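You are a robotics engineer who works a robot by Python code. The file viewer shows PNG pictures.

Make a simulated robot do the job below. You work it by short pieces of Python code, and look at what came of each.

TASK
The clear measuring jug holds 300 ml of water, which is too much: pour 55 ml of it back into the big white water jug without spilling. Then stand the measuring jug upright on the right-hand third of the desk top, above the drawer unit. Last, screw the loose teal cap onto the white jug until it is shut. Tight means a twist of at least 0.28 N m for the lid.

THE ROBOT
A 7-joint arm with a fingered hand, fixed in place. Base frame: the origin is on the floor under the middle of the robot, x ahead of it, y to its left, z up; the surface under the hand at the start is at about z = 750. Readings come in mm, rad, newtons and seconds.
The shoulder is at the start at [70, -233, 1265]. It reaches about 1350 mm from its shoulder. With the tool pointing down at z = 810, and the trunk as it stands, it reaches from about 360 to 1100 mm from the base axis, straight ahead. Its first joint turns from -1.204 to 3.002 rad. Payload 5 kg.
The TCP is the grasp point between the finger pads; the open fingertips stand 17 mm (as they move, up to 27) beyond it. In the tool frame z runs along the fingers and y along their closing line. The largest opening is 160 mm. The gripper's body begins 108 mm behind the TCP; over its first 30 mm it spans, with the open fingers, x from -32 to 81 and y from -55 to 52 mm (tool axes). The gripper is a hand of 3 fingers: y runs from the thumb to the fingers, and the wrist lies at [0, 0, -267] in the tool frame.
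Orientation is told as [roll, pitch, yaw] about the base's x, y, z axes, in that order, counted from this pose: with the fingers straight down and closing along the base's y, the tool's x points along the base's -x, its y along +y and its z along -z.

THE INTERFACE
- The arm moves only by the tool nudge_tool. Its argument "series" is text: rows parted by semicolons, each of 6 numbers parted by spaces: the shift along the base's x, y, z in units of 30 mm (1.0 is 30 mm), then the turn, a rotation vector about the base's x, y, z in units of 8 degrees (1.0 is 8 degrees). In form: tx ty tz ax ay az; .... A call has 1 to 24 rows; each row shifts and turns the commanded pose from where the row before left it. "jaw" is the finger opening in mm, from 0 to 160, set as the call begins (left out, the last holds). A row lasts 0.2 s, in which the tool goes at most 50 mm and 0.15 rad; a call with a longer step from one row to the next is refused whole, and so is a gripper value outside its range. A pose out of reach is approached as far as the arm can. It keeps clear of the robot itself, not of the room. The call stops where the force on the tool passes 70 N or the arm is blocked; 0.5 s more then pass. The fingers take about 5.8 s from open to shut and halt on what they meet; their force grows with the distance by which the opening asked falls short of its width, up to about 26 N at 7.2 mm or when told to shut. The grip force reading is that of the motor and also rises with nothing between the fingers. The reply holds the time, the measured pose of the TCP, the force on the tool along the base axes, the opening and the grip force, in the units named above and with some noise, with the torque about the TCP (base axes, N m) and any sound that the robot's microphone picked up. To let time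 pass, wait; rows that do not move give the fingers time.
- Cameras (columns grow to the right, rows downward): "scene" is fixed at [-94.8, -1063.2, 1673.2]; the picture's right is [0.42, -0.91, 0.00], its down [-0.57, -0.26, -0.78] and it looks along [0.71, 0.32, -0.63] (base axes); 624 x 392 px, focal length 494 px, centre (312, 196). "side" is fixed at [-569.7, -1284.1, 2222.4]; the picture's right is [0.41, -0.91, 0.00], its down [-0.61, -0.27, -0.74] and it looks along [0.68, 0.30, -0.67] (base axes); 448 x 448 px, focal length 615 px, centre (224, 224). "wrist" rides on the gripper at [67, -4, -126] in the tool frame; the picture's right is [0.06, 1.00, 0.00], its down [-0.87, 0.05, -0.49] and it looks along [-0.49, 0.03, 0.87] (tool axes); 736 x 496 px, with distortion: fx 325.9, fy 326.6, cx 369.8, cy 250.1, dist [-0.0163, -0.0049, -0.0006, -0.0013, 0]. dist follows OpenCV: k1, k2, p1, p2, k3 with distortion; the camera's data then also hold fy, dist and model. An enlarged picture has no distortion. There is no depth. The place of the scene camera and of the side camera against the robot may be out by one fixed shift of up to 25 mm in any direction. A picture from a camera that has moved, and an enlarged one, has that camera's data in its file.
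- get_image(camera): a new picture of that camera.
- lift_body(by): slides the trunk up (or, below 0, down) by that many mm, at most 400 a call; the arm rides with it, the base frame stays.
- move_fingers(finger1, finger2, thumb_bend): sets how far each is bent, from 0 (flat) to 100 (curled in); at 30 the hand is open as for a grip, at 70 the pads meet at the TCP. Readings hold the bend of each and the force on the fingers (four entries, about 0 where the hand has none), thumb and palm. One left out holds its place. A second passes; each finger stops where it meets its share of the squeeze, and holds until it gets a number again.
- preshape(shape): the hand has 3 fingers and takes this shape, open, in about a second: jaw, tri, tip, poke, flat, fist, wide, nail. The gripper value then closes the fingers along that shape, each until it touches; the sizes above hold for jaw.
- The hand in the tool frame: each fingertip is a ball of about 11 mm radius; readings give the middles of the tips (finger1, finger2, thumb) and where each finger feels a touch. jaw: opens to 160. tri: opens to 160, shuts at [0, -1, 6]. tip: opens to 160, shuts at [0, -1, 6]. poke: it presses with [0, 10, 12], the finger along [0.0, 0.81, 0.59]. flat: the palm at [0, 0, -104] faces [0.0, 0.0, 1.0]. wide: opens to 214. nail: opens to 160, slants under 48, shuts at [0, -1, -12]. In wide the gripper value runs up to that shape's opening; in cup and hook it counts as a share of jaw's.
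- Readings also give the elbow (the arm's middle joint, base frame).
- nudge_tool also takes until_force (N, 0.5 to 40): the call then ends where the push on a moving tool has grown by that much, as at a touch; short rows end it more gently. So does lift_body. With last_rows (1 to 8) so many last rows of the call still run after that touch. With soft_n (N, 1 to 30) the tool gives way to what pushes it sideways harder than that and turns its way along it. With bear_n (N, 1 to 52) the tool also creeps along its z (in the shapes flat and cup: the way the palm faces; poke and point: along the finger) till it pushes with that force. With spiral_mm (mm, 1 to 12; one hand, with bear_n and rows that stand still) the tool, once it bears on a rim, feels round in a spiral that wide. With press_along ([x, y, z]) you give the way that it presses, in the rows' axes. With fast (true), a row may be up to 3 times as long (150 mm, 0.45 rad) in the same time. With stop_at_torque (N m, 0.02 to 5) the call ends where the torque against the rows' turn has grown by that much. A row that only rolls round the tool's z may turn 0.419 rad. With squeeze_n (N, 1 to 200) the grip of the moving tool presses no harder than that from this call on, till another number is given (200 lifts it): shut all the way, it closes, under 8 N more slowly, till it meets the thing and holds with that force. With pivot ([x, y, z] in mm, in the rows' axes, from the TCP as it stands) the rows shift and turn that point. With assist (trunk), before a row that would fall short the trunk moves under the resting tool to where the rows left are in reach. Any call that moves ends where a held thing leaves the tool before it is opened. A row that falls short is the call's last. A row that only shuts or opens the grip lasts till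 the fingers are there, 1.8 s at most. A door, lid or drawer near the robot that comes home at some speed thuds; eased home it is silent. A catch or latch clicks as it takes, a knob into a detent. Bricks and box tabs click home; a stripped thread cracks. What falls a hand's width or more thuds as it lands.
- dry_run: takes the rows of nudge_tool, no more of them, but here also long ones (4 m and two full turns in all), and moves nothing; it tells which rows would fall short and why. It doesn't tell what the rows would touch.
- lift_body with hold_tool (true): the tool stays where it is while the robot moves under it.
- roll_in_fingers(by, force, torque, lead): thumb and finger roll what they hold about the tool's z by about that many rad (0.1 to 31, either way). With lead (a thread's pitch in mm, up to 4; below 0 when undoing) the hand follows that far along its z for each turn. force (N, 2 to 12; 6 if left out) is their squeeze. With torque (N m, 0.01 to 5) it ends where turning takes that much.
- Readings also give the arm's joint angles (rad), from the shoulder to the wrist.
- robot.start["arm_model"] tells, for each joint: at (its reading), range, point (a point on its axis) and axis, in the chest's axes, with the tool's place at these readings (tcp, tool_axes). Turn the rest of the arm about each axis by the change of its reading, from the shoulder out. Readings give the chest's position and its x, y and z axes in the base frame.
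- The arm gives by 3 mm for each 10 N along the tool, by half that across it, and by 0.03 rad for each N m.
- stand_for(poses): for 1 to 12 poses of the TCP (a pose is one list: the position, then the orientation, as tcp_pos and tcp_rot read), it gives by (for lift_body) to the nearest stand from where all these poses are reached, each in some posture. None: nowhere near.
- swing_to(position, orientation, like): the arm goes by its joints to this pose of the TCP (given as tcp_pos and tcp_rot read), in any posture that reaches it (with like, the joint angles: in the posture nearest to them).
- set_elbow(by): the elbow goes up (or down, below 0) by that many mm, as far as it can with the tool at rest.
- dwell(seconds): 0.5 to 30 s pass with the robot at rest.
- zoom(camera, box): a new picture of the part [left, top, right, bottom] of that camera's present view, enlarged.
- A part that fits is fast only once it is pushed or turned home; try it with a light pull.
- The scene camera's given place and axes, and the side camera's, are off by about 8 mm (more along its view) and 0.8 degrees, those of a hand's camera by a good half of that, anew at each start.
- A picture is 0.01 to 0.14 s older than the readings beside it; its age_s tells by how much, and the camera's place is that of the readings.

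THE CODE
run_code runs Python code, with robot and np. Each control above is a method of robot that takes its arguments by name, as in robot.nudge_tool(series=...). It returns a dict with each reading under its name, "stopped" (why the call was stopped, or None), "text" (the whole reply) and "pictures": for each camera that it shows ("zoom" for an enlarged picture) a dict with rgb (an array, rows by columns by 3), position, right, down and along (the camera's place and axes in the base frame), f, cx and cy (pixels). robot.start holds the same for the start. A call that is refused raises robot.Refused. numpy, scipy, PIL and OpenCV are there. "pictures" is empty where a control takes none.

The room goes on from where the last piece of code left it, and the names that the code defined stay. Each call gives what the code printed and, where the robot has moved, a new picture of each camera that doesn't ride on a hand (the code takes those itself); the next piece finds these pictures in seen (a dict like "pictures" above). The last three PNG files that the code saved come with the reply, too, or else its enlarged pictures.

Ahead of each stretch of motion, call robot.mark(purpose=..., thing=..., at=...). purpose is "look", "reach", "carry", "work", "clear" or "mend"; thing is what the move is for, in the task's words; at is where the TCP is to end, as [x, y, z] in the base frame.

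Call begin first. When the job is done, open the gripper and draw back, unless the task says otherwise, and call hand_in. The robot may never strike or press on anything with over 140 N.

Request:
begin()

```text
The code runs in /workdir/runs/start0.
t: 0.0
tcp_pos: [658.0, -223.2, 1237.5]
tcp_rot: [0.001, 0.002, -0.002]
ft_force: [0.0, -0.2, 0.0]
torque: [0.01, 0.01, -0.01]
grip_width: 159.6
grip_force: 0.2
shape: jaw
bend: [30.0, 30.0, 30.0]
finger forces: [0.1, 0.1, 0.0, 0.1, 0.1, 0.1]
fingertips: [[14.6, 90.2, 7.7], [-14.4, 88.8, 7.3], [-0.3, -91.3, 5.2]]
joint angles: [-0.517, 2.562, 0.817, 1.988, -1.176, 0.73, 1.223]
elbow: [333.1, -515.3, 1670.7]
trunk travel left (down, up): [-655.0, 285.0]
chest position: [4.5, -5.8, 1264.1]
chest axes: [[1.0, 0.0, -0.0036], [0.0, 1.0, 0.0037], [0.0036, -0.0037, 1.0]]
at 0 s; pictures: scene, side
```

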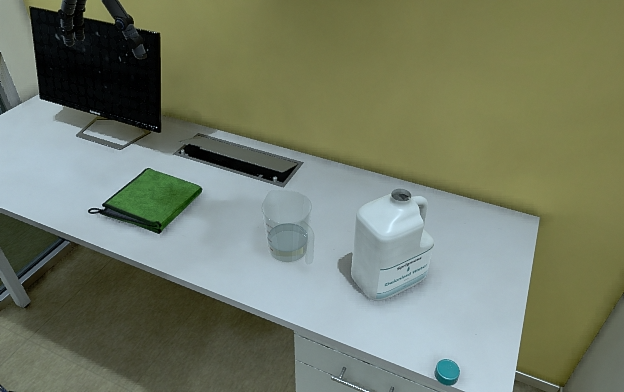

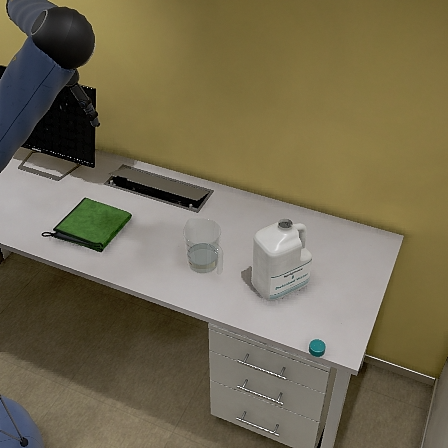

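```python
print(robot.start.keys())
print(robot.start['arm_model'])
for k,v in robot.start['pictures'].items():
    print(k,{a:b for a,b in v.items() if a!='rgb'})
from PIL import Image
def save(p,name):
    Image.fromarray(np.asarray(p['rgb']).astype(np.uint8)).save(name)
Z={}
def zm(cam,box,name):
    r=robot.zoom(camera=cam,box=box); p=r['pictures']['zoom']; Z[name]=p; save(p,name+'.png'); print(name,p['rgb'].shape,{a:b for a,b in p.items() if a!='rgb'}); return p
zm('scene',[245,180,335,275],'s_cup')
zm('scene',[330,175,450,310],'s_jug')
zm('scene',[420,345,475,392],'s_cap')
```

```text
dict_keys(['stopped', 'text', 't', 'tcp_pos', 'tcp_rot', 'ft_force', 'torque', 'grip_width', 'grip_force', 'shape', 'bend', 'finger forces', 'fingertips', 'joint angles', 'elbow', 'trunk travel left (down, up)', 'chest position', 'chest axes', 'pictures', 'arm_model'])
{'at': [-0.51679, 2.56249, 0.81716, 1.98863, -1.1767, 0.72902, 1.22295], 'range': [[-1.15192, 2.96706], [-0.40143, 2.56563], [-2.56563, 2.56563], [0.03491, 2.51327], [-1.46608, 1.46608], [-2.00713, 2.00713], [-3.00197, 3.00197]], 'point': [[65.5, -140.5, 1.3], [65.5, -228.5, 1.6], [134.7, -320.2, 124.8], [326.1, -511.3, 412.6], [588.7, -190.4, 315.8], [648.2, -212.2, 246.0], [648.5, -212.6, 191.0]], 'axis': [[0.0, -1.0, 0.0037], [-0.8712, 0.0019, 0.4909], [0.4109, -0.5446, 0.7312], [-0.4514, 0.5753, 0.6821], [0.697, -0.25, 0.6721], [0.3412, 0.94, -0.0041], [0.0062, -0.0066, -1.0]], 'slides': [False, False, False, False, False, False, False], 'tcp': [649.8, -214.0, -20.7], 'tool_axes': [[-1.0, 0.0003, -0.0062], [0.0003, 1.0, -0.0066], [0.0062, -0.0066, -1.0]]}
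scene {'position': array([  -94.8, -1063.2,  1673.2]), 'right': array([ 0.4163, -0.9092,  0.    ]), 'down': array([-0.5705, -0.2612, -0.7787]), 'along': array([ 0.708 ,  0.3242, -0.6275]), 'f': 494.4, 'cx': 312.0, 'cy': 196.0, 'age_s': 0.046}
wrist {'position': array([ 593.1, -228.1, 1364. ]), 'right': array([-0.0642,  0.998 , -0.    ]), 'down': array([0.8701, 0.056 , 0.4897]), 'along': array([ 0.4887,  0.0314, -0.8719]), 'f': 325.9, 'cx': 369.8, 'cy': 250.1, 'fy': 326.6, 'dist': array([-0.0163, -0.0049, -0.0006, -0.0013,  0.    ]), 'model': 'radial', 'age_s': 0.029}
side {'position': array([ -569.7, -1284.1,  2222.4]), 'right': array([ 0.4081, -0.913 ,  0.    ]), 'down': array([-0.6129, -0.2739, -0.7412]), 'along': array([ 0.6766,  0.3024, -0.6713]), 'f': 615.4, 'cx': 224.0, 'cy': 224.0, 'age_s': 0.028}
s_cup (392, 624, 3) {'position': array([  -94.8, -1063.2,  1673.2]), 'right': array([ 0.4163, -0.9092,  0.    ]), 'down': array([-0.5705, -0.2612, -0.7787]), 'along': array([ 0.708 ,  0.3242, -0.6275]), 'f': 2040.0, 'cx': 402.8, 'cy': 66.0, 'age_s': 0.046}
s_jug (392, 624, 3) {'position': array([  -94.8, -1063.2,  1673.2]), 'right': array([ 0.4163, -0.9092,  0.    ]), 'down': array([-0.5705, -0.2612, -0.7787]), 'along': array([ 0.708 ,  0.3242, -0.6275]), 'f': 1435.6, 'cx': 85.5, 'cy': 61.0, 'age_s': 0.046}
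s_cap (392, 624, 3) {'position': array([  -94.8, -1063.2,  1673.2]), 'right': array([ 0.4163, -0.9092,  0.    ]), 'down': array([-0.5705, -0.2612, -0.7787]), 'along': array([ 0.708 ,  0.3242, -0.6275]), 'f': 4123.5, 'cx': -818.1, 'cy': -1242.7, 'age_s': 0.046}
at 0 s; pictures: s_cup.png, s_jug.png, s_cap.png
```

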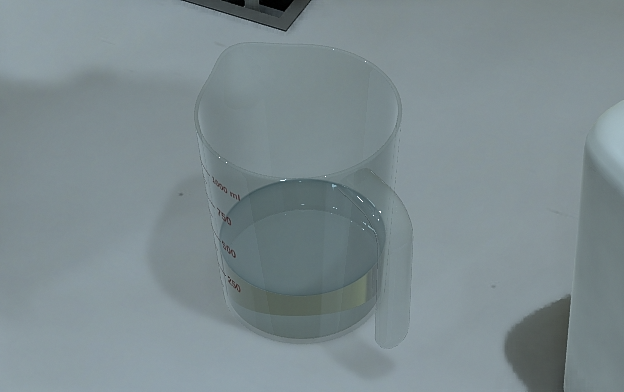

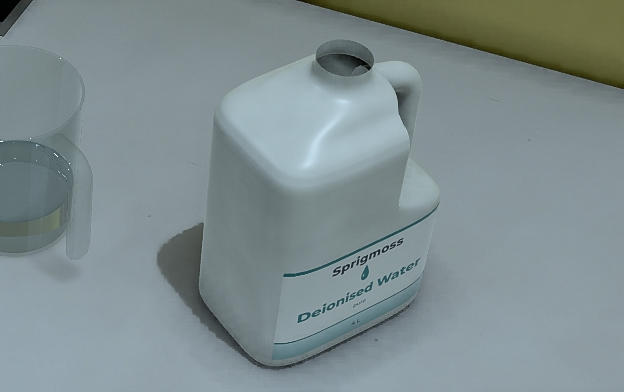

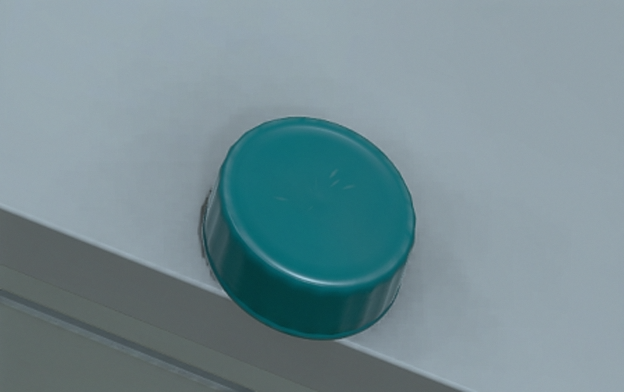

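```python
zm('side',[165,205,245,285],'d_cup')
zm('side',[235,210,330,305],'d_jug')
r=robot.get_image(camera='wrist'); p=r['pictures']['wrist']; Z['w0']=p; save(p,'w0.png')
```

```text
d_cup (448, 448, 3) {'position': array([ -569.7, -1284.1,  2222.4]), 'right': array([ 0.4081, -0.913 ,  0.    ]), 'down': array([-0.6129, -0.2739, -0.7412]), 'along': array([ 0.6766,  0.3024, -0.6713]), 'f': 3446.4, 'cx': 330.4, 'cy': 106.4, 'age_s': 0.028}
d_jug (448, 448, 3) {'position': array([ -569.7, -1284.1,  2222.4]), 'right': array([ 0.4081, -0.913 ,  0.    ]), 'down': array([-0.6129, -0.2739, -0.7412]), 'along': array([ 0.6766,  0.3024, -0.6713]), 'f': 2902.3, 'cx': -51.9, 'cy': 66.0, 'age_s': 0.028}
at 0 s; pictures: d_cup.png, d_jug.png, w0.png
```

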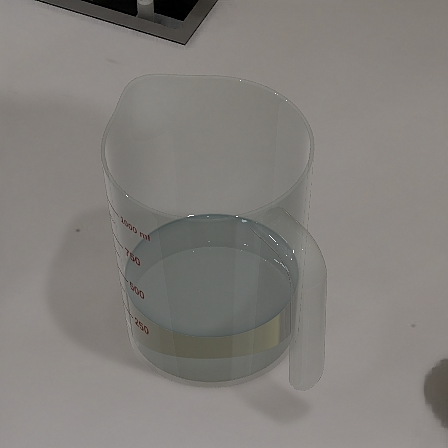

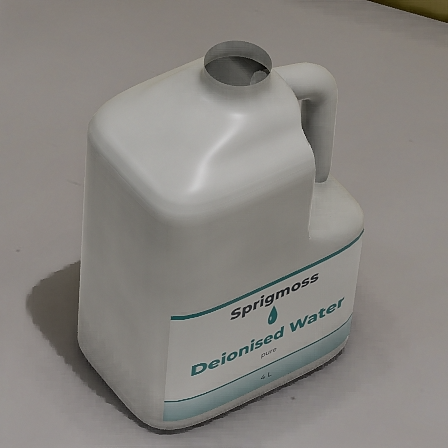

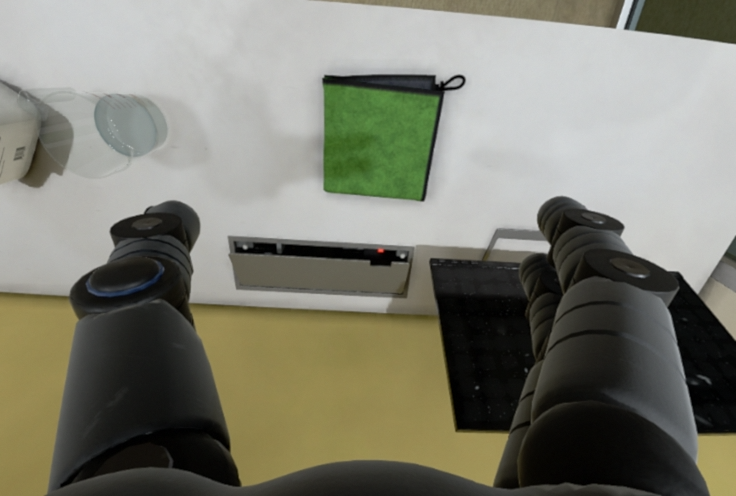

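```python
import cv2
from scipy.spatial.transform import Rotation as Rot
from scipy.optimize import least_squares
np.set_printoptions(precision=2,suppress=True,linewidth=150)
def ray(p,u,v):
    if 'dist' in p and p.get('dist') is not None:
        K=np.array([[p['f'],0,p['cx']],[0,p.get('fy',p['f']),p['cy']],[0,0,1.]])
        x,y=cv2.undistortPoints(np.array([[[u,v]]],float),K,np.array(p['dist'],float))[0,0]
    else:
        x=(u-p['cx'])/p['f']; y=(v-p['cy'])/p.get('fy',p['f'])
    d=np.array(p['right'])*x+np.array(p['down'])*y+np.array(p['along'])
    return np.array(p['position'],float),d/np.linalg.norm(d)
def onz(p,u,v,z):
    o,d=ray(p,u,v); return o+d*(z-o[2])/d[2]
def proj(p,P):
    P=np.atleast_2d(np.array(P,float))-np.array(p['position'])
    x=P@p['right'];y=P@p['down'];z=P@p['along']
    x=x/z;y=y/z
    if 'dist' in p and p.get('dist') is not None:
        k1,k2,p1,p2,k3=p['dist'];r2=x*x+y*y;s=1+k1*r2+k2*r2*r2+k3*r2**3
        x,y=x*s+2*p1*x*y+p2*(r2+2*x*x),y*s+p1*(r2+2*y*y)+2*p2*x*y
    return np.stack([p['cx']+p['f']*x,p['cy']+p.get('fy',p['f'])*y],1)
def tri(*obs):
    A=np.zeros((3,3));b=np.zeros(3);R=[]
    for p,u,v in obs:
        o,d=ray(p,u,v);M=np.eye(3)-np.outer(d,d);A+=M;b+=M@o;R.append((o,M))
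    X=np.linalg.solve(A,b)
    return X,[round(float(np.linalg.norm(M@(X-o))),1) for o,M in R]
S=robot.start['pictures']['scene'];D=robot.start['pictures']['side']
print('desk corners',onz(S,540,217,750),onz(D,403,236,750),onz(D,358,371,750),onz(D,0,233,750),onz(S,0,210,750),onz(S,40,96,750),onz(S,300,327,750))
print('drawer',onz(D,208,322,725),onz(D,332,368,725))
print('cap top',onz(Z['s_cap'],317,200,775))
print('cup bottom',onz(Z['s_cup'],303,285,750),onz(Z['d_cup'],213,326,750))
print('neck',tri((Z['s_jug'],345,58),(Z['d_jug'],238,63)))
zm('wrist',[0,60,190,200],'w_cup')
zm('side',[190,290,390,448],'d_drawer')
```

```text
desk corners [ 1129.12 -1211.6    750.  ] [ 1112.26 -1216.47   750.  ] [  504.74 -1217.85   750.  ] [550.76  77.31 750.  ] [515.12 202.56 750.  ] [1072.68  659.94  750.  ] [ 510.53 -756.45  750.  ]
drawer [ 508.56 -748.15  725.  ] [  502.39 -1145.69   725.  ]
cap top [  526.99 -1080.63   775.  ]
cup bottom [ 718.43 -620.96  750.  ] [ 708.27 -636.46  750.  ]
neck (array([ 731.67, -897.55, 1010.51]), [4.4, 4.4])
w_cup (499, 736, 3) {'position': array([ 593.1, -228.1, 1364. ]), 'right': array([-0.06,  1.  , -0.  ]), 'down': array([0.87, 0.06, 0.49]), 'along': array([ 0.49,  0.03, -0.87]), 'f': 1106.2, 'cx': 1326.6, 'cy': 669.4, 'age_s': 0.029}
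d_drawer (448, 448, 3) {'position': array([ -569.7, -1284.1,  2222.4]), 'right': array([ 0.41, -0.91,  0.  ]), 'down': array([-0.61, -0.27, -0.74]), 'along': array([ 0.68,  0.3 , -0.67]), 'f': 1378.6, 'cx': 76.2, 'cy': -53.8, 'age_s': 0.028}
at 0 s; pictures: w_cup.png, d_drawer.png
```

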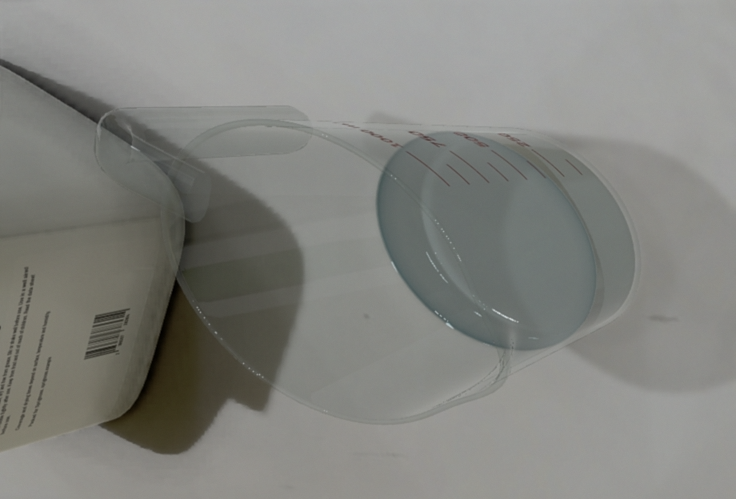

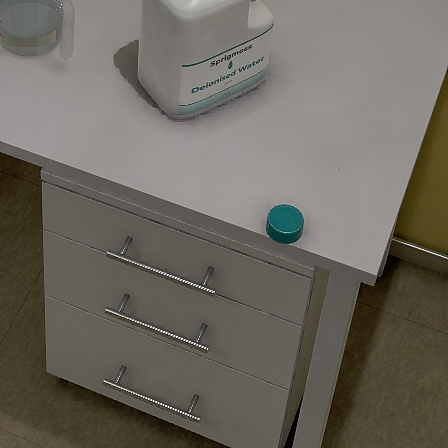

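```python
zm('scene',[165,115,315,205],'s_tray')
zm('side',[100,130,220,250],'d_tray')
zm('wrist',[215,195,425,335],'w_tray')
```

```text
s_tray (392, 624, 3) {'position': array([  -94.8, -1063.2,  1673.2]), 'right': array([ 0.42, -0.91,  0.  ]), 'down': array([-0.57, -0.26, -0.78]), 'along': array([ 0.71,  0.32, -0.63]), 'f': 2056.7, 'cx': 611.5, 'cy': 345.8, 'age_s': 0.046}
d_tray (448, 448, 3) {'position': array([ -569.7, -1284.1,  2222.4]), 'right': array([ 0.41, -0.91,  0.  ]), 'down': array([-0.61, -0.27, -0.74]), 'along': array([ 0.68,  0.3 , -0.67]), 'f': 2297.6, 'cx': 462.9, 'cy': 350.9, 'age_s': 0.028}
w_tray (499, 736, 3) {'position': array([ 593.1, -228.1, 1364. ]), 'right': array([-0.06,  1.  , -0.  ]), 'down': array([0.87, 0.06, 0.49]), 'along': array([ 0.49,  0.03, -0.87]), 'f': 1138.3, 'cx': 542.4, 'cy': 197.0, 'age_s': 0.029}
at 0 s; pictures: s_tray.png, d_tray.png, w_tray.png
```

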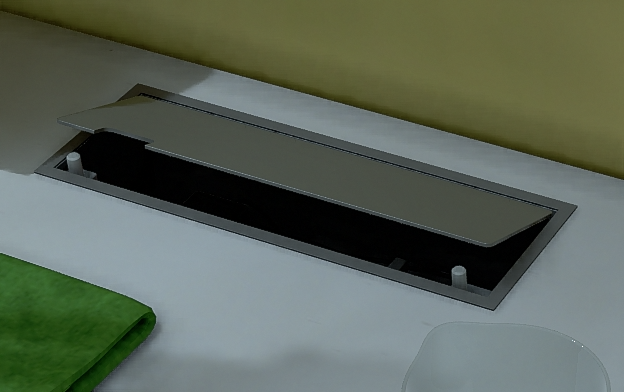

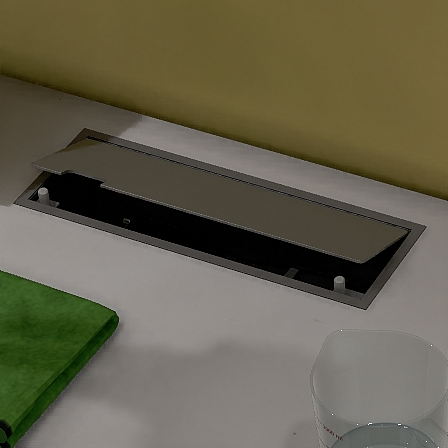

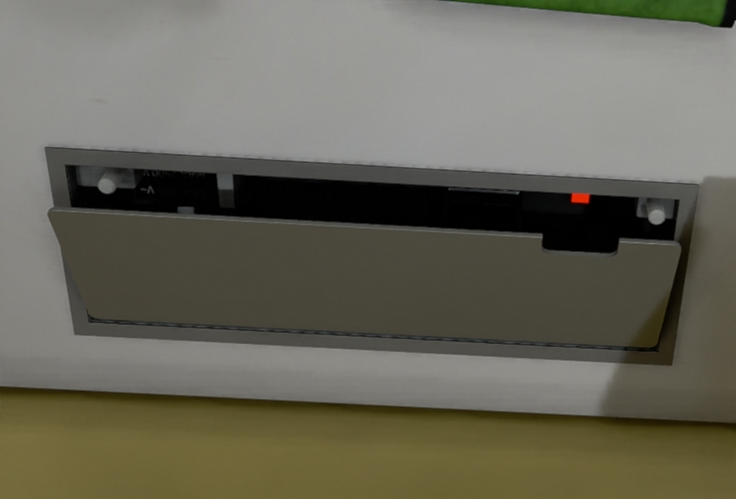

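```python
zm('scene',[80,160,210,240],'s_cloth')
zm('side',[38,175,138,275],'d_cloth')
zm('wrist',[290,65,500,210],'w_cloth')
```

```text
s_cloth (392, 624, 3) {'position': array([  -94.8, -1063.2,  1673.2]), 'right': array([ 0.42, -0.91,  0.  ]), 'down': array([-0.57, -0.26, -0.78]), 'along': array([ 0.71,  0.32, -0.63]), 'f': 2373.1, 'cx': 1113.6, 'cy': 176.8, 'age_s': 0.046}
d_cloth (448, 448, 3) {'position': array([ -569.7, -1284.1,  2222.4]), 'right': array([ 0.41, -0.91,  0.  ]), 'down': array([-0.61, -0.27, -0.74]), 'along': array([ 0.68,  0.3 , -0.67]), 'f': 2757.1, 'cx': 833.3, 'cy': 219.5, 'age_s': 0.028}
w_cloth (499, 736, 3) {'position': array([ 593.1, -228.1, 1364. ]), 'right': array([-0.06,  1.  , -0.  ]), 'down': array([0.87, 0.06, 0.49]), 'along': array([ 0.49,  0.03, -0.87]), 'f': 1111.4, 'cx': 279.9, 'cy': 635.6, 'age_s': 0.029}
at 0 s; pictures: s_cloth.png, d_cloth.png, w_cloth.png
```

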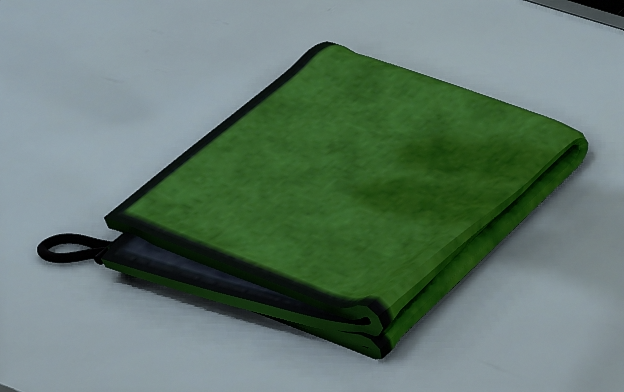

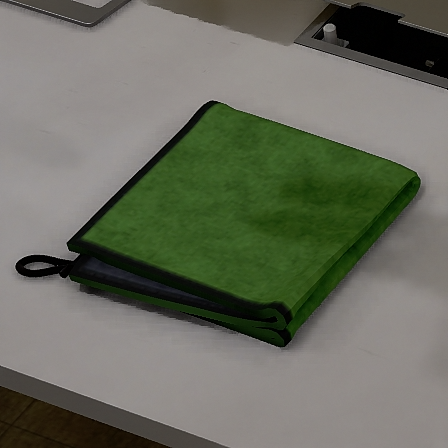

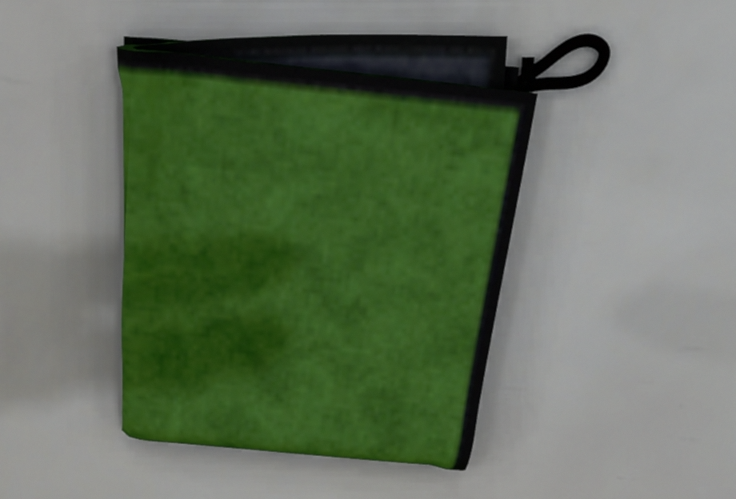

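```python
zm('scene',[45,0,165,75],'s_fing')
zm('side',[50,70,120,140],'d_fing')
zm('wrist',[420,190,736,400],'w_mon')
```

```text
s_fing (392, 624, 3) {'position': array([  -94.8, -1063.2,  1673.2]), 'right': array([ 0.42, -0.91,  0.  ]), 'down': array([-0.57, -0.26, -0.78]), 'along': array([ 0.71,  0.32, -0.63]), 'f': 2570.9, 'cx': 1388.4, 'cy': 1019.2, 'age_s': 0.046}
d_fing (448, 448, 3) {'position': array([ -569.7, -1284.1,  2222.4]), 'right': array([ 0.41, -0.91,  0.  ]), 'down': array([-0.61, -0.27, -0.74]), 'along': array([ 0.68,  0.3 , -0.67]), 'f': 3938.8, 'cx': 1113.6, 'cy': 985.6, 'age_s': 0.028}
w_mon (499, 736, 3) {'position': array([ 593.1, -228.1, 1364. ]), 'right': array([-0.06,  1.  , -0.  ]), 'down': array([0.87, 0.06, 0.49]), 'along': array([ 0.49,  0.03, -0.87]), 'f': 720.2, 'cx': -111.1, 'cy': 144.8, 'age_s': 0.029}
at 0 s; pictures: s_fing.png, d_fing.png, w_mon.png
```

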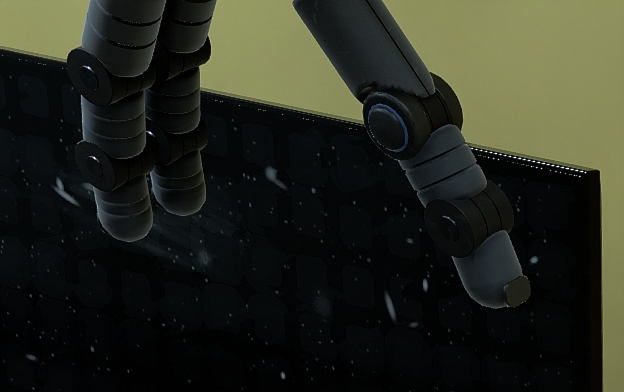

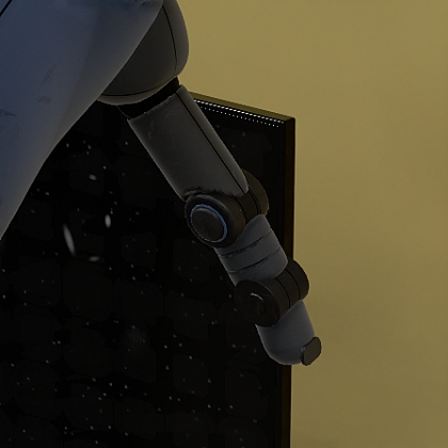

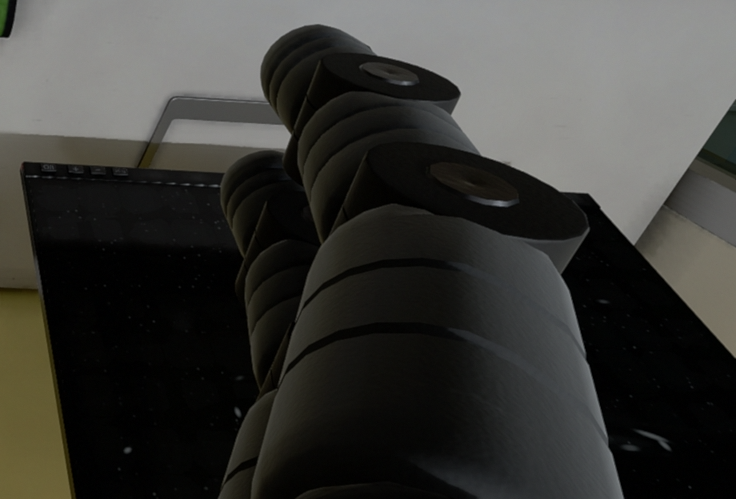

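```python
zm('scene',[490,190,586,250],'s_corner')
zm('side',[370,205,440,275],'d_corner')
zm('side',[295,320,370,395],'d_cap')
```

```text
s_corner (392, 624, 3) {'position': array([  -94.8, -1063.2,  1673.2]), 'right': array([ 0.42, -0.91,  0.  ]), 'down': array([-0.57, -0.26, -0.78]), 'along': array([ 0.71,  0.32, -0.63]), 'f': 3213.6, 'cx': -1157.0, 'cy': 40.0, 'age_s': 0.046}
d_corner (448, 448, 3) {'position': array([ -569.7, -1284.1,  2222.4]), 'right': array([ 0.41, -0.91,  0.  ]), 'down': array([-0.61, -0.27, -0.74]), 'along': array([ 0.68,  0.3 , -0.67]), 'f': 3938.8, 'cx': -934.4, 'cy': 121.6, 'age_s': 0.028}
d_cap (448, 448, 3) {'position': array([ -569.7, -1284.1,  2222.4]), 'right': array([ 0.41, -0.91,  0.  ]), 'down': array([-0.61, -0.27, -0.74]), 'along': array([ 0.68,  0.3 , -0.67]), 'f': 3676.2, 'cx': -424.1, 'cy': -573.4, 'age_s': 0.028}
at 0 s; pictures: s_corner.png, d_corner.png, d_cap.png
```

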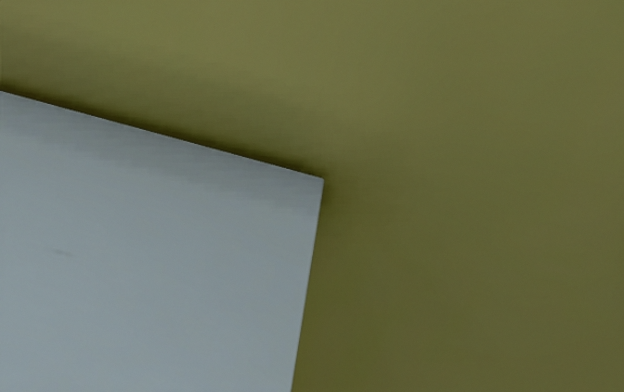

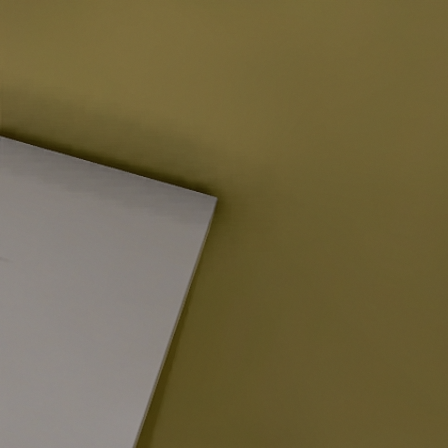

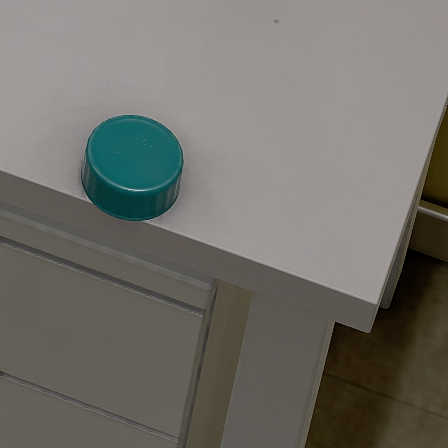

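```python
zm('scene',[370,178,434,218],'s_neck')
zm('side',[265,205,305,245],'d_neck')
zm('wrist',[80,170,260,290],'w_thumb')
```

```text
s_neck (392, 624, 3) {'position': array([  -94.8, -1063.2,  1673.2]), 'right': array([ 0.42, -0.91,  0.  ]), 'down': array([-0.57, -0.26, -0.78]), 'along': array([ 0.71,  0.32, -0.63]), 'f': 4820.4, 'cx': -565.5, 'cy': 176.5, 'age_s': 0.046}
d_neck (448, 448, 3) {'position': array([ -569.7, -1284.1,  2222.4]), 'right': array([ 0.41, -0.91,  0.  ]), 'down': array([-0.61, -0.27, -0.74]), 'along': array([ 0.68,  0.3 , -0.67]), 'f': 6892.9, 'cx': -459.2, 'cy': 212.8, 'age_s': 0.028}
w_thumb (499, 736, 3) {'position': array([ 593.1, -228.1, 1364. ]), 'right': array([-0.06,  1.  , -0.  ]), 'down': array([0.87, 0.06, 0.49]), 'along': array([ 0.49,  0.03, -0.87]), 'f': 1303.0, 'cx': 1175.2, 'cy': 330.4, 'age_s': 0.029}
at 0 s; pictures: s_neck.png, d_neck.png, w_thumb.png
```

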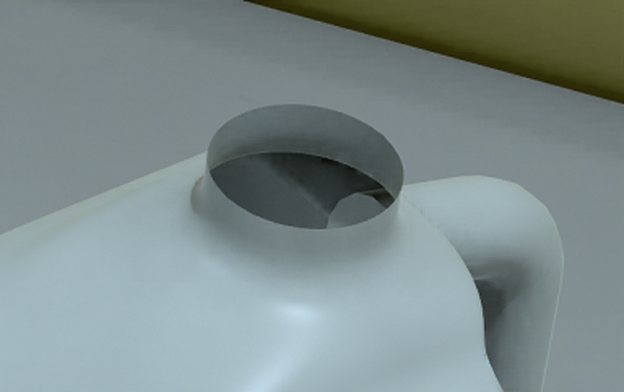

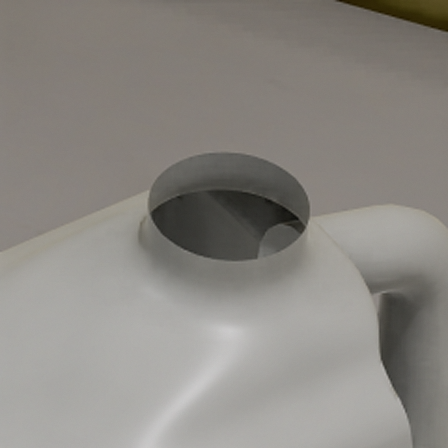

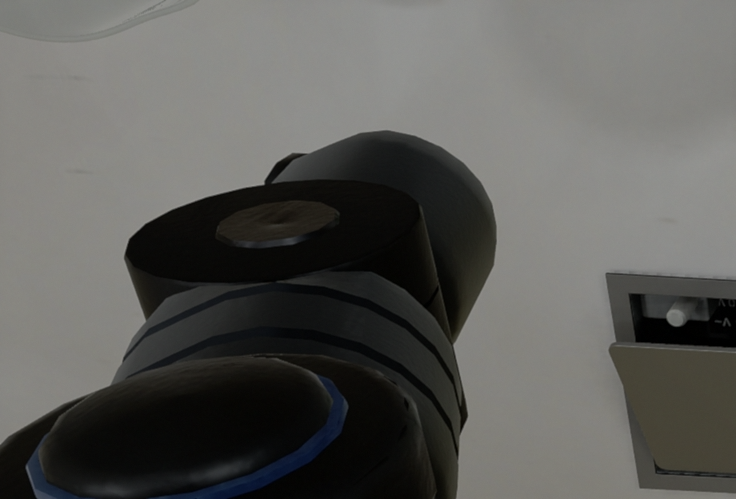

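```python
R0=np.diag([-1.,1,-1])
def Rof(rpy): return Rot.from_euler('xyz',rpy).as_matrix()@R0
def rpyof(R): return Rot.from_matrix(R@R0.T).as_euler('xyz')
def camtype(p):
    q=np.array(p['position'])
    if np.linalg.norm(q-S['position'])<1: return 0
    if np.linalg.norm(q-D['position'])<1: return 1
    return 2
def corr(p,c):
    k=camtype(p);v=c[6*k:6*k+6]
    M=np.stack([p['right'],p['down'],p['along']],1)
    M2=M@Rot.from_rotvec(v[3:]).as_matrix()
    q=dict(p);q['position']=np.array(p['position'])+M@v[:3];q['right'],q['down'],q['along']=M2.T
    return q
st=robot.start
T0=np.array(st['tcp_pos']);Rs=Rof(st['tcp_rot']);tips=T0+np.array(st['fingertips'])@Rs.T
PTS={ # name:(obs, height above desk or None)
'tFR':([('s_tray',494,310),('d_tray',365,309),('w_tray',45,147)],1),
'tFL':([('s_tray',34,172),('d_tray',13,203),('w_tray',699,184)],1),
'tBL':([('s_tray',138,83),('d_tray',85,128),('w_tray',672,365)],1),
'tBR':([('s_tray',577,205),('d_tray',426,226),('w_tray',75,334)],1),
'pR':([('s_tray',459,270),('d_tray',339.5,279.5),('w_tray',106,186)],None),
'pL':([('s_tray',73,156),('d_tray',43,191),('w_tray',656,217)],None),
'cl':([('s_cloth',105,218),('d_cloth',67,243),('w_cloth',537,94)],None),
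'dBR':([('s_corner',323,178),('d_corner',217,197)],0),
'cap':([('s_cap',317,200),('d_cap',134.5,153)],None),
'neck':([('s_neck',305,166),('d_neck',229,206)],None),
'mon':([('s_fing',599,171),('d_fing',295,117)],None),
}
KNOWN=[('s_fing',126,214,tips[0]),('s_fing',180,189,tips[1]),('s_fing',494,280,tips[2]),('d_fing',291,340,tips[2]),('w_thumb',388,232,tips[2])]
FRONT=[('s_cap',0,207),('s_cap',450,386),('d_cap',0,171),('d_cap',377,305),('d_cloth',0,366),('w0',735,43),('w0',500,16.5)]
BACK=[('w_tray',0,386),('w_tray',735,423),('s_corner',0,91),('s_corner',323,178),('d_corner',0,136),('d_corner',217,197),('s_tray',623,180)]
def BA(verbose=True):
    names=list(PTS)
    X0=[tri(*[(Z[n],u,v) for n,u,v in PTS[k][0]])[0] if PTS[k][1] is None else onz(Z[PTS[k][0][0][0]],*PTS[k][0][0][1:],750) for k in names]
    def res(x):
        c=x[:18];sh=x[18:21];zd=x[21];xf,xb,sl=x[22:25];P=x[25:].reshape(-1,3);r=[];cache={}
        def C(n):
            if n not in cache: cache[n]=corr(Z[n],c)
            return cache[n]
        def e(n,u,v,X):
            p=C(n);d=(X-p['position'])@p['along'];return (proj(p,X)[0]-[u,v])*d/p['f']
        for k,X in zip(names,P):
            for n,u,v in PTS[k][0]: r+=list(e(n,u,v,X)/0.6)
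            if PTS[k][1] is not None: r.append((X[2]-zd-PTS[k][1])/0.5)
        for n,u,v,X in KNOWN: r+=list(e(n,u,v,X)/1.8)
        for L,x0 in((FRONT,xf),(BACK,xb)):
            for n,u,v in L:
                X=onz(C(n),u,v,zd); r.append((X[0]-x0-sl*(X[1]+600))/(2.5 if n=='w0' else 1.2))
        for k,p in enumerate((S,D)):
            M=np.stack([p['right'],p['down'],p['along']],1)
            r+=list((c[6*k:6*k+3]-M.T@sh)/[5,5,9]);r+=list(c[6*k+3:6*k+6]/0.009)
        r+=list(c[12:15]/[3,3,5]);r+=list(c[15:18]/0.006);r+=list(sh/12);r.append((zd-750)/4)
        return np.array(r)
    x0=np.r_[np.zeros(21),750,510,1115,0,np.ravel(X0)]
    s=least_squares(res,x0,x_scale='jac');x=s.x
    sd=np.sqrt(np.diag(np.linalg.pinv(s.jac.T@s.jac)))
    if verbose:
        print('cost',s.cost,len(s.fun),len(x));print(x[:18].reshape(3,6)*[1,1,1,57.3,57.3,57.3],x[18:25],sd[18:25])
        for k,X,d in zip(names,x[25:].reshape(-1,3),sd[25:].reshape(-1,3)):print(k,X,d)
        print(s.fun)
    return x[:18],x[21],dict(zip(names,x[25:].reshape(-1,3)))
CAL,ZD,PP=BA()
def C(n): return corr(Z[n],CAL)
```

```text
cost 10.260157772388455 109 58
[[ -9.66  -1.48  11.58  -0.89   0.28  -0.4 ]
 [-10.81   5.45  10.54  -0.05  -0.    -0.15]
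 [  0.54  -0.83  -6.84   0.34   0.29   0.01]] [   0.83   10.72   -6.82  749.54  496.82 1102.27    0.  ] [7.31 6.5  6.12 2.95 2.33 4.34 0.  ]
tFR [ 915.67 -505.09  750.53] [3.19 2.2  2.96]
tFL [ 915.68 -106.33  750.48] [3.24 2.22 2.98]
tBL [1055.47 -106.19  750.52] [4.06 2.55 3.01]
tBR [1054.78 -505.01  750.77] [3.88 2.47 2.98]
pR [ 935.   -467.73  760.2 ] [3.24 2.12 2.95]
pL [ 934.52 -131.62  760.98] [3.39 2.21 3.1 ]
cl [611.77 -98.35 770.94] [2.22 1.91 2.9 ]
dBR [ 1101.8  -1207.73   749.53] [5.53 5.41 2.99]
cap [  519.06 -1080.07   767.91] [5.73 4.43 6.82]
neck [ 723.61 -891.2  1001.53] [9.24 4.12 7.85]
mon [ 983.27  -89.03 1121.76] [4.87 3.96 2.84]
[-0.81 -0.36  0.84  0.31  0.02 -0.03 -0.03 -0.51 -0.11  0.28  0.01 -0.21  0.1  -0.12  0.11  0.47 -0.68 -0.24 -0.47  0.41 -0.05  0.06  0.76  0.1
  0.05  0.32  0.4   0.45  0.03  0.24 -0.1  -0.19 -0.05  0.06  0.16  0.13  0.14 -0.39  0.21 -0.35  0.07 -0.21  0.32  0.19  0.33 -0.17  0.08 -0.06
 -0.08  0.04 -0.02  0.15 -0.17 -0.15  0.18 -0.01 -0.02  0.01  0.02  0.58 -0.4  -0.58  0.41  0.13  0.58  0.08  0.71 -0.36 -0.79 -0.65 -0.34 -0.46
  0.16  0.22  0.05 -0.25  0.16 -0.45 -0.27  0.83  0.29  0.38 -0.46  0.07 -0.05  0.24 -0.47 -0.05 -0.7   0.36 -1.73  0.54 -0.78 -0.27  0.77  0.24
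 -0.09 -0.01 -0.3   0.18 -0.28 -1.37  0.98  0.85  0.03  0.07  0.89 -0.57 -0.11]
at 0 s; pictures: none, as the robot has not moved
```

```python
def enh(n,scale=2,lo=None,hi=None,pts=None,out=None,grid=50,crop=None):
    im=np.asarray(Z[n]['rgb']).astype(np.float32)
    if lo is None: lo=np.percentile(im,10)
    if hi is None: hi=np.percentile(im,99.7)
    im=np.clip((im-lo)/(hi-lo),0,1)*255
    im=cv2.resize(im.astype(np.uint8),None,fx=scale,fy=scale,interpolation=cv2.INTER_CUBIC)
    if pts is not None:
        cols=[(255,0,0),(0,255,0),(255,255,0),(0,128,255),(255,0,255)]
        for i,P in enumerate(pts):
            for u,v in proj(C(n),P):
                if abs(u)<5000 and abs(v)<5000: cv2.circle(im,(int(round(u*scale)),int(round(v*scale))),1,cols[i%5],-1)
    Image.fromarray(im).save((out or n+'_e')+'.png')
enh('s_cup');enh('d_cup');enh('w_cup')
```

```text
at 0 s; pictures: s_cup_e.png, d_cup_e.png, w_cup_e.png
```

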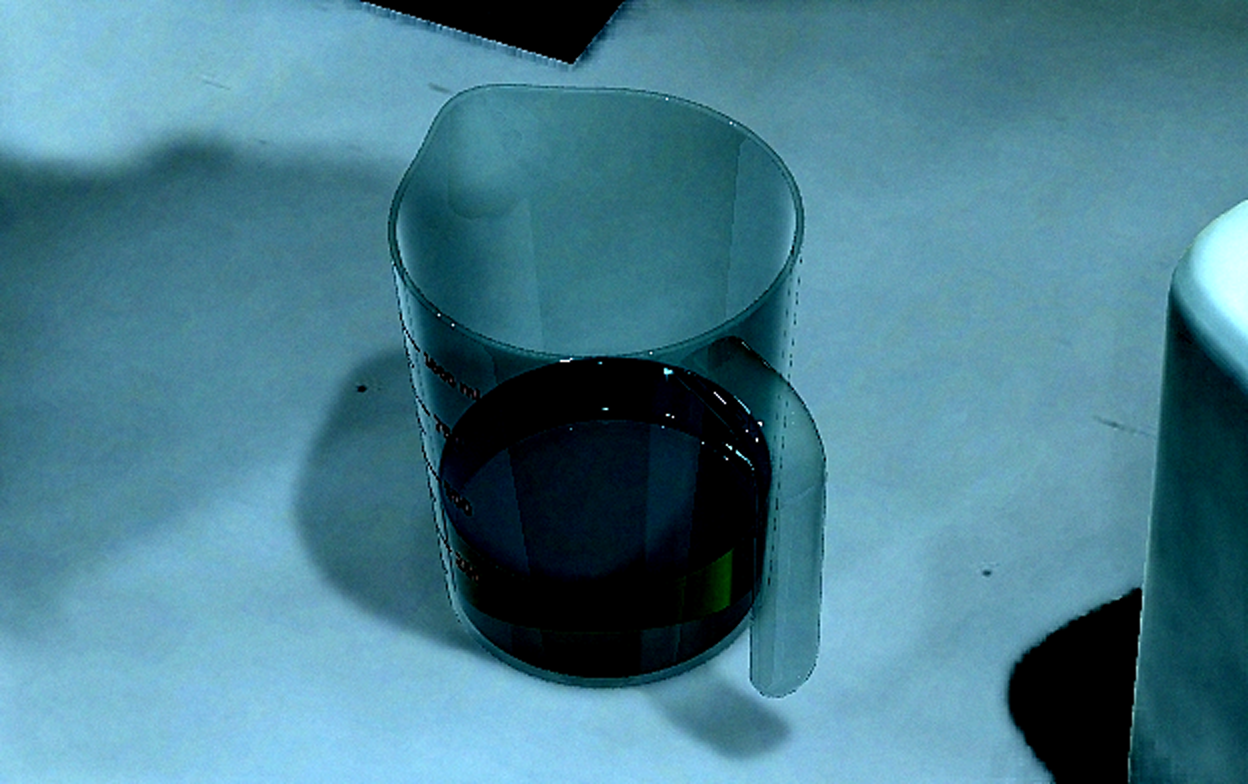

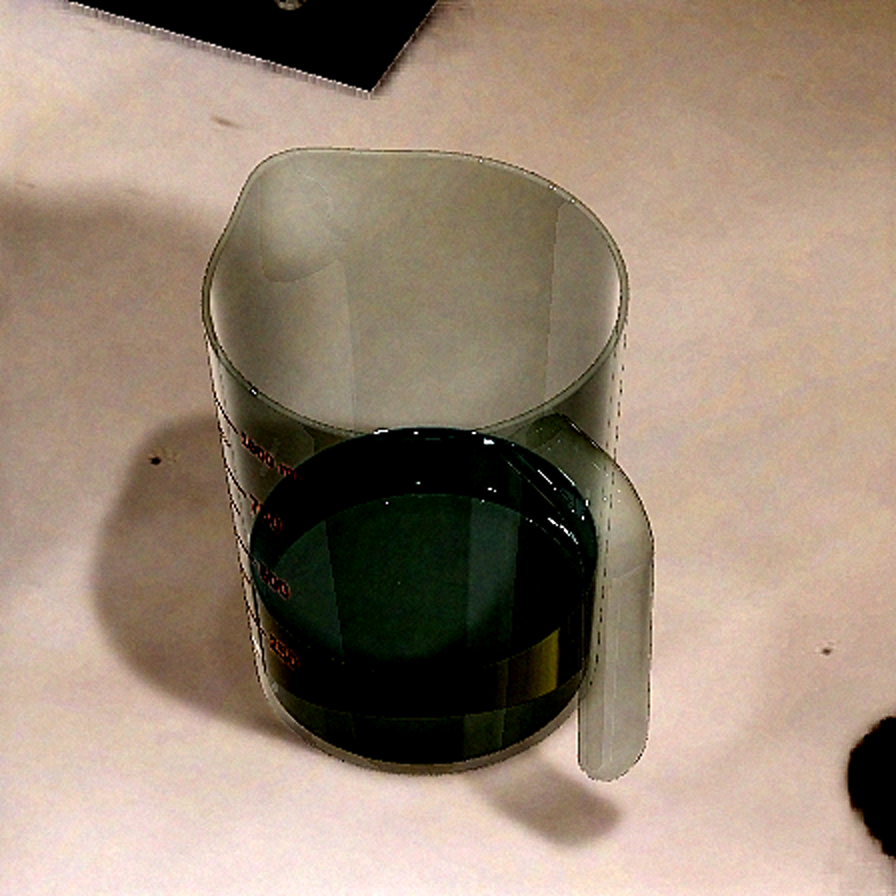

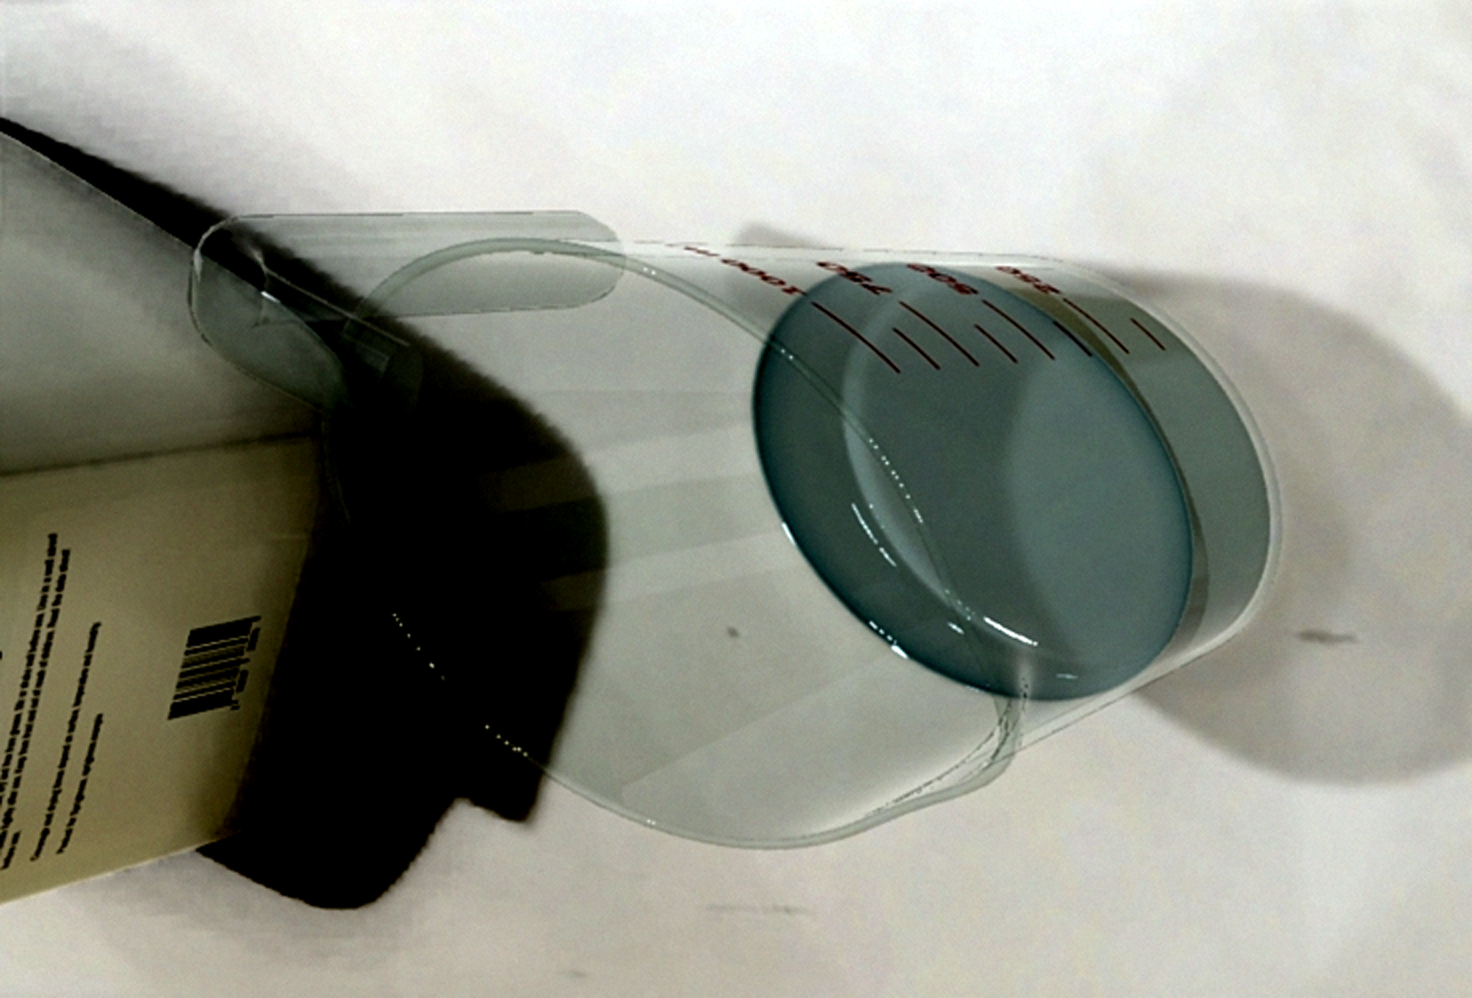

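```python
h=lambda n,L:[(n,u/2,v/2) for u,v in L]
RIM=h('s_cup',[(388,232),(440,322),(520,353),(620,358),(720,337),(785,280),(804,218),(780,158),(735,121),(670,96)])+h('d_cup',[(202,305),(255,397),(330,430),(420,438),(520,422),(600,370),(629,297),(605,225),(555,184)])+h('w_cup',[(530,238),(440,250),(385,285),(650,266),(790,350),(760,849),(650,829),(560,783),(860,832)])
WAT=h('s_cup',[(438,478),(470,408),(530,369),(605,357),(700,374),(771,465),(600,580)])+h('d_cup',[(250,552),(290,475),(350,440),(425,427),(520,448),(598,548),(420,673)])+h('w_cup',[(751,405),(775,322),(830,275),(900,262),(785,530),(870,630),(950,680),(1060,701),(1150,665),(1193,555),(1150,410),(1060,320)])
BOT=h('s_cup',[(600,688),(520,672),(470,635),(690,672),(740,635)])+h('d_cup',[(420,774),(340,757),(285,720),(520,752),(570,715)])+h('w_cup',[(1281,520),(1255,610),(1255,420),(1180,325),(1100,275)])
SP=h('s_cup',[(405,178),(425,137),(440,110),(460,92),(490,84),(540,85),(600,87)])+h('d_cup',[(215,255),(235,205),(250,175),(272,155),(310,148),(370,150),(430,151)])+h('w_cup',[(930,803),(985,783),(1012,760),(1022,720)])
def rs(x):
    c=x[:2];r=[]
    for L,z,R in((RIM,x[2],x[3]),(WAT,x[4],x[5]),(BOT,ZD+1,x[6])):
        for n,u,v in L: r.append(np.linalg.norm(onz(C(n),u,v,z)[:2]-c)-R)
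    return r
s=least_squares(rs,[705,-620,900,60,790,52,50]);print(s.x,s.fun)
cup=s.x.copy()
for n,u,v in SP:
    X=onz(C(n),u,v,cup[2])[:2]-cup[:2];print(n,round(np.degrees(np.arctan2(X[1],X[0])),1),round(np.linalg.norm(X),1))
X,e=tri((C('s_cup'),783/2,675/2),(C('d_cup'),612/2,757/2),(C('w_cup'),590/2,260/2));d=X[:2]-cup[:2];print('handle end',X,e,np.degrees(np.arctan2(d[1],d[0]))+180,np.linalg.norm(d))
X,e=tri((C('s_cup'),795/2,465/2),(C('d_cup'),620/2,545/2),(C('w_cup'),235/2,270/2));d=X[:2]-cup[:2];print('handle top',X,e,np.degrees(np.arctan2(d[1],d[0]))+180,np.linalg.norm(d))
# neck
NK=[('s_neck',u,v) for u,v in[(206,160),(230,121),(290,104),(350,115),(390,144),(404,178),(380,216),(320,229),(260,217),(220,190)]]+[('d_neck',u,v) for u,v in [(148,203),(170,166),(225,152),(280,168),(310,210),(290,246),(235,261),(175,244)]]
s=least_squares(lambda x:[np.linalg.norm(onz(C(n),u,v,x[2])[:2]-x[:2])-x[3] for n,u,v in NK],[723,-891,1001,20]);print('neck',s.x,s.fun)
for n,L in (('s_jug',[(199,290),(255,362),(275,367),(300,362),(410,305),(423,285)]),('d_jug',[(79,345),(140,420),(165,430),(200,423),(335,360),(350,335)]),('w_cup',[(185,230),(178,280),(150,390)])):
    print(n,[onz(C(n),u,v,ZD+4)[:2] for u,v in L])
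```

```text
[ 697.02 -630.48  893.04   59.98  792.54   50.47   50.62] [ 0.44  1.29 -0.09 -0.94  1.34 -0.09 -0.39 -0.35 -0.25  0.02 -0.09  0.39 -0.51 -1.55  0.13  0.72  0.09  0.4   0.19  0.11 -0.01 -0.57  0.07  0.13
 -0.34  0.36 -0.09 -0.41  0.52  0.03  0.53 -0.46  0.3  -0.1  -3.68 -0.24 -0.81 -0.54 -0.41 -0.87  0.46  0.47 -0.02 -0.13  0.05  0.1   0.35  0.2
  0.41  0.38  0.47  0.42  1.81  0.77  0.65  0.93  0.34  1.07 -0.16  0.33 -0.36 -0.62  0.21  0.13 -0.41 -0.58 -0.21 -0.5  -0.82]
s_cup 97.0 59.9
s_cup 79.6 64.2
s_cup 69.4 69.6
s_cup 61.6 72.6
s_cup 54.0 71.0
s_cup 42.5 64.7
s_cup 26.3 60.9
d_cup 98.7 59.2
d_cup 79.0 64.0
d_cup 68.6 69.5
d_cup 60.4 72.3
d_cup 51.7 69.2
d_cup 37.8 62.3
d_cup 21.7 60.2
w_cup 41.5 62.6
w_cup 52.7 68.7
w_cup 59.6 71.7
w_cup 67.6 71.9
handle end [ 651.34 -711.72  783.42] [0.5, 0.1, 0.6] 60.65062339177186 93.19697286048192
handle top [ 650.28 -714.39  869.76] [0.8, 0.6, 1.3] 60.88211598439716 96.0400944142166
neck [ 722.72 -891.47 1002.23   21.21] [ 0.26 -0.14  0.19  0.28 -0.25 -0.1   0.31 -0.12 -0.1   0.1  -0.16 -0.    0.05 -0.3  -0.    0.17  0.   -0.17]
s_jug [array([ 680.05, -809.97]), array([ 628.69, -877.57]), array([ 630.71, -893.62]), array([ 643.86, -910.07]), array([ 738.93, -974.31]), array([ 765.  , -978.58])]
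d_jug [array([ 676.92, -812.45]), array([ 631.87, -874.33]), array([ 630.59, -892.44]), array([ 645.7 , -911.29]), array([ 735.2 , -974.59]), array([ 761.03, -976.61])]
w_cup [array([ 706.86, -811.63]), array([ 732.71, -826.01]), array([ 794.01, -866.81])]
at 0 s; pictures: none, as the robot has not moved
```

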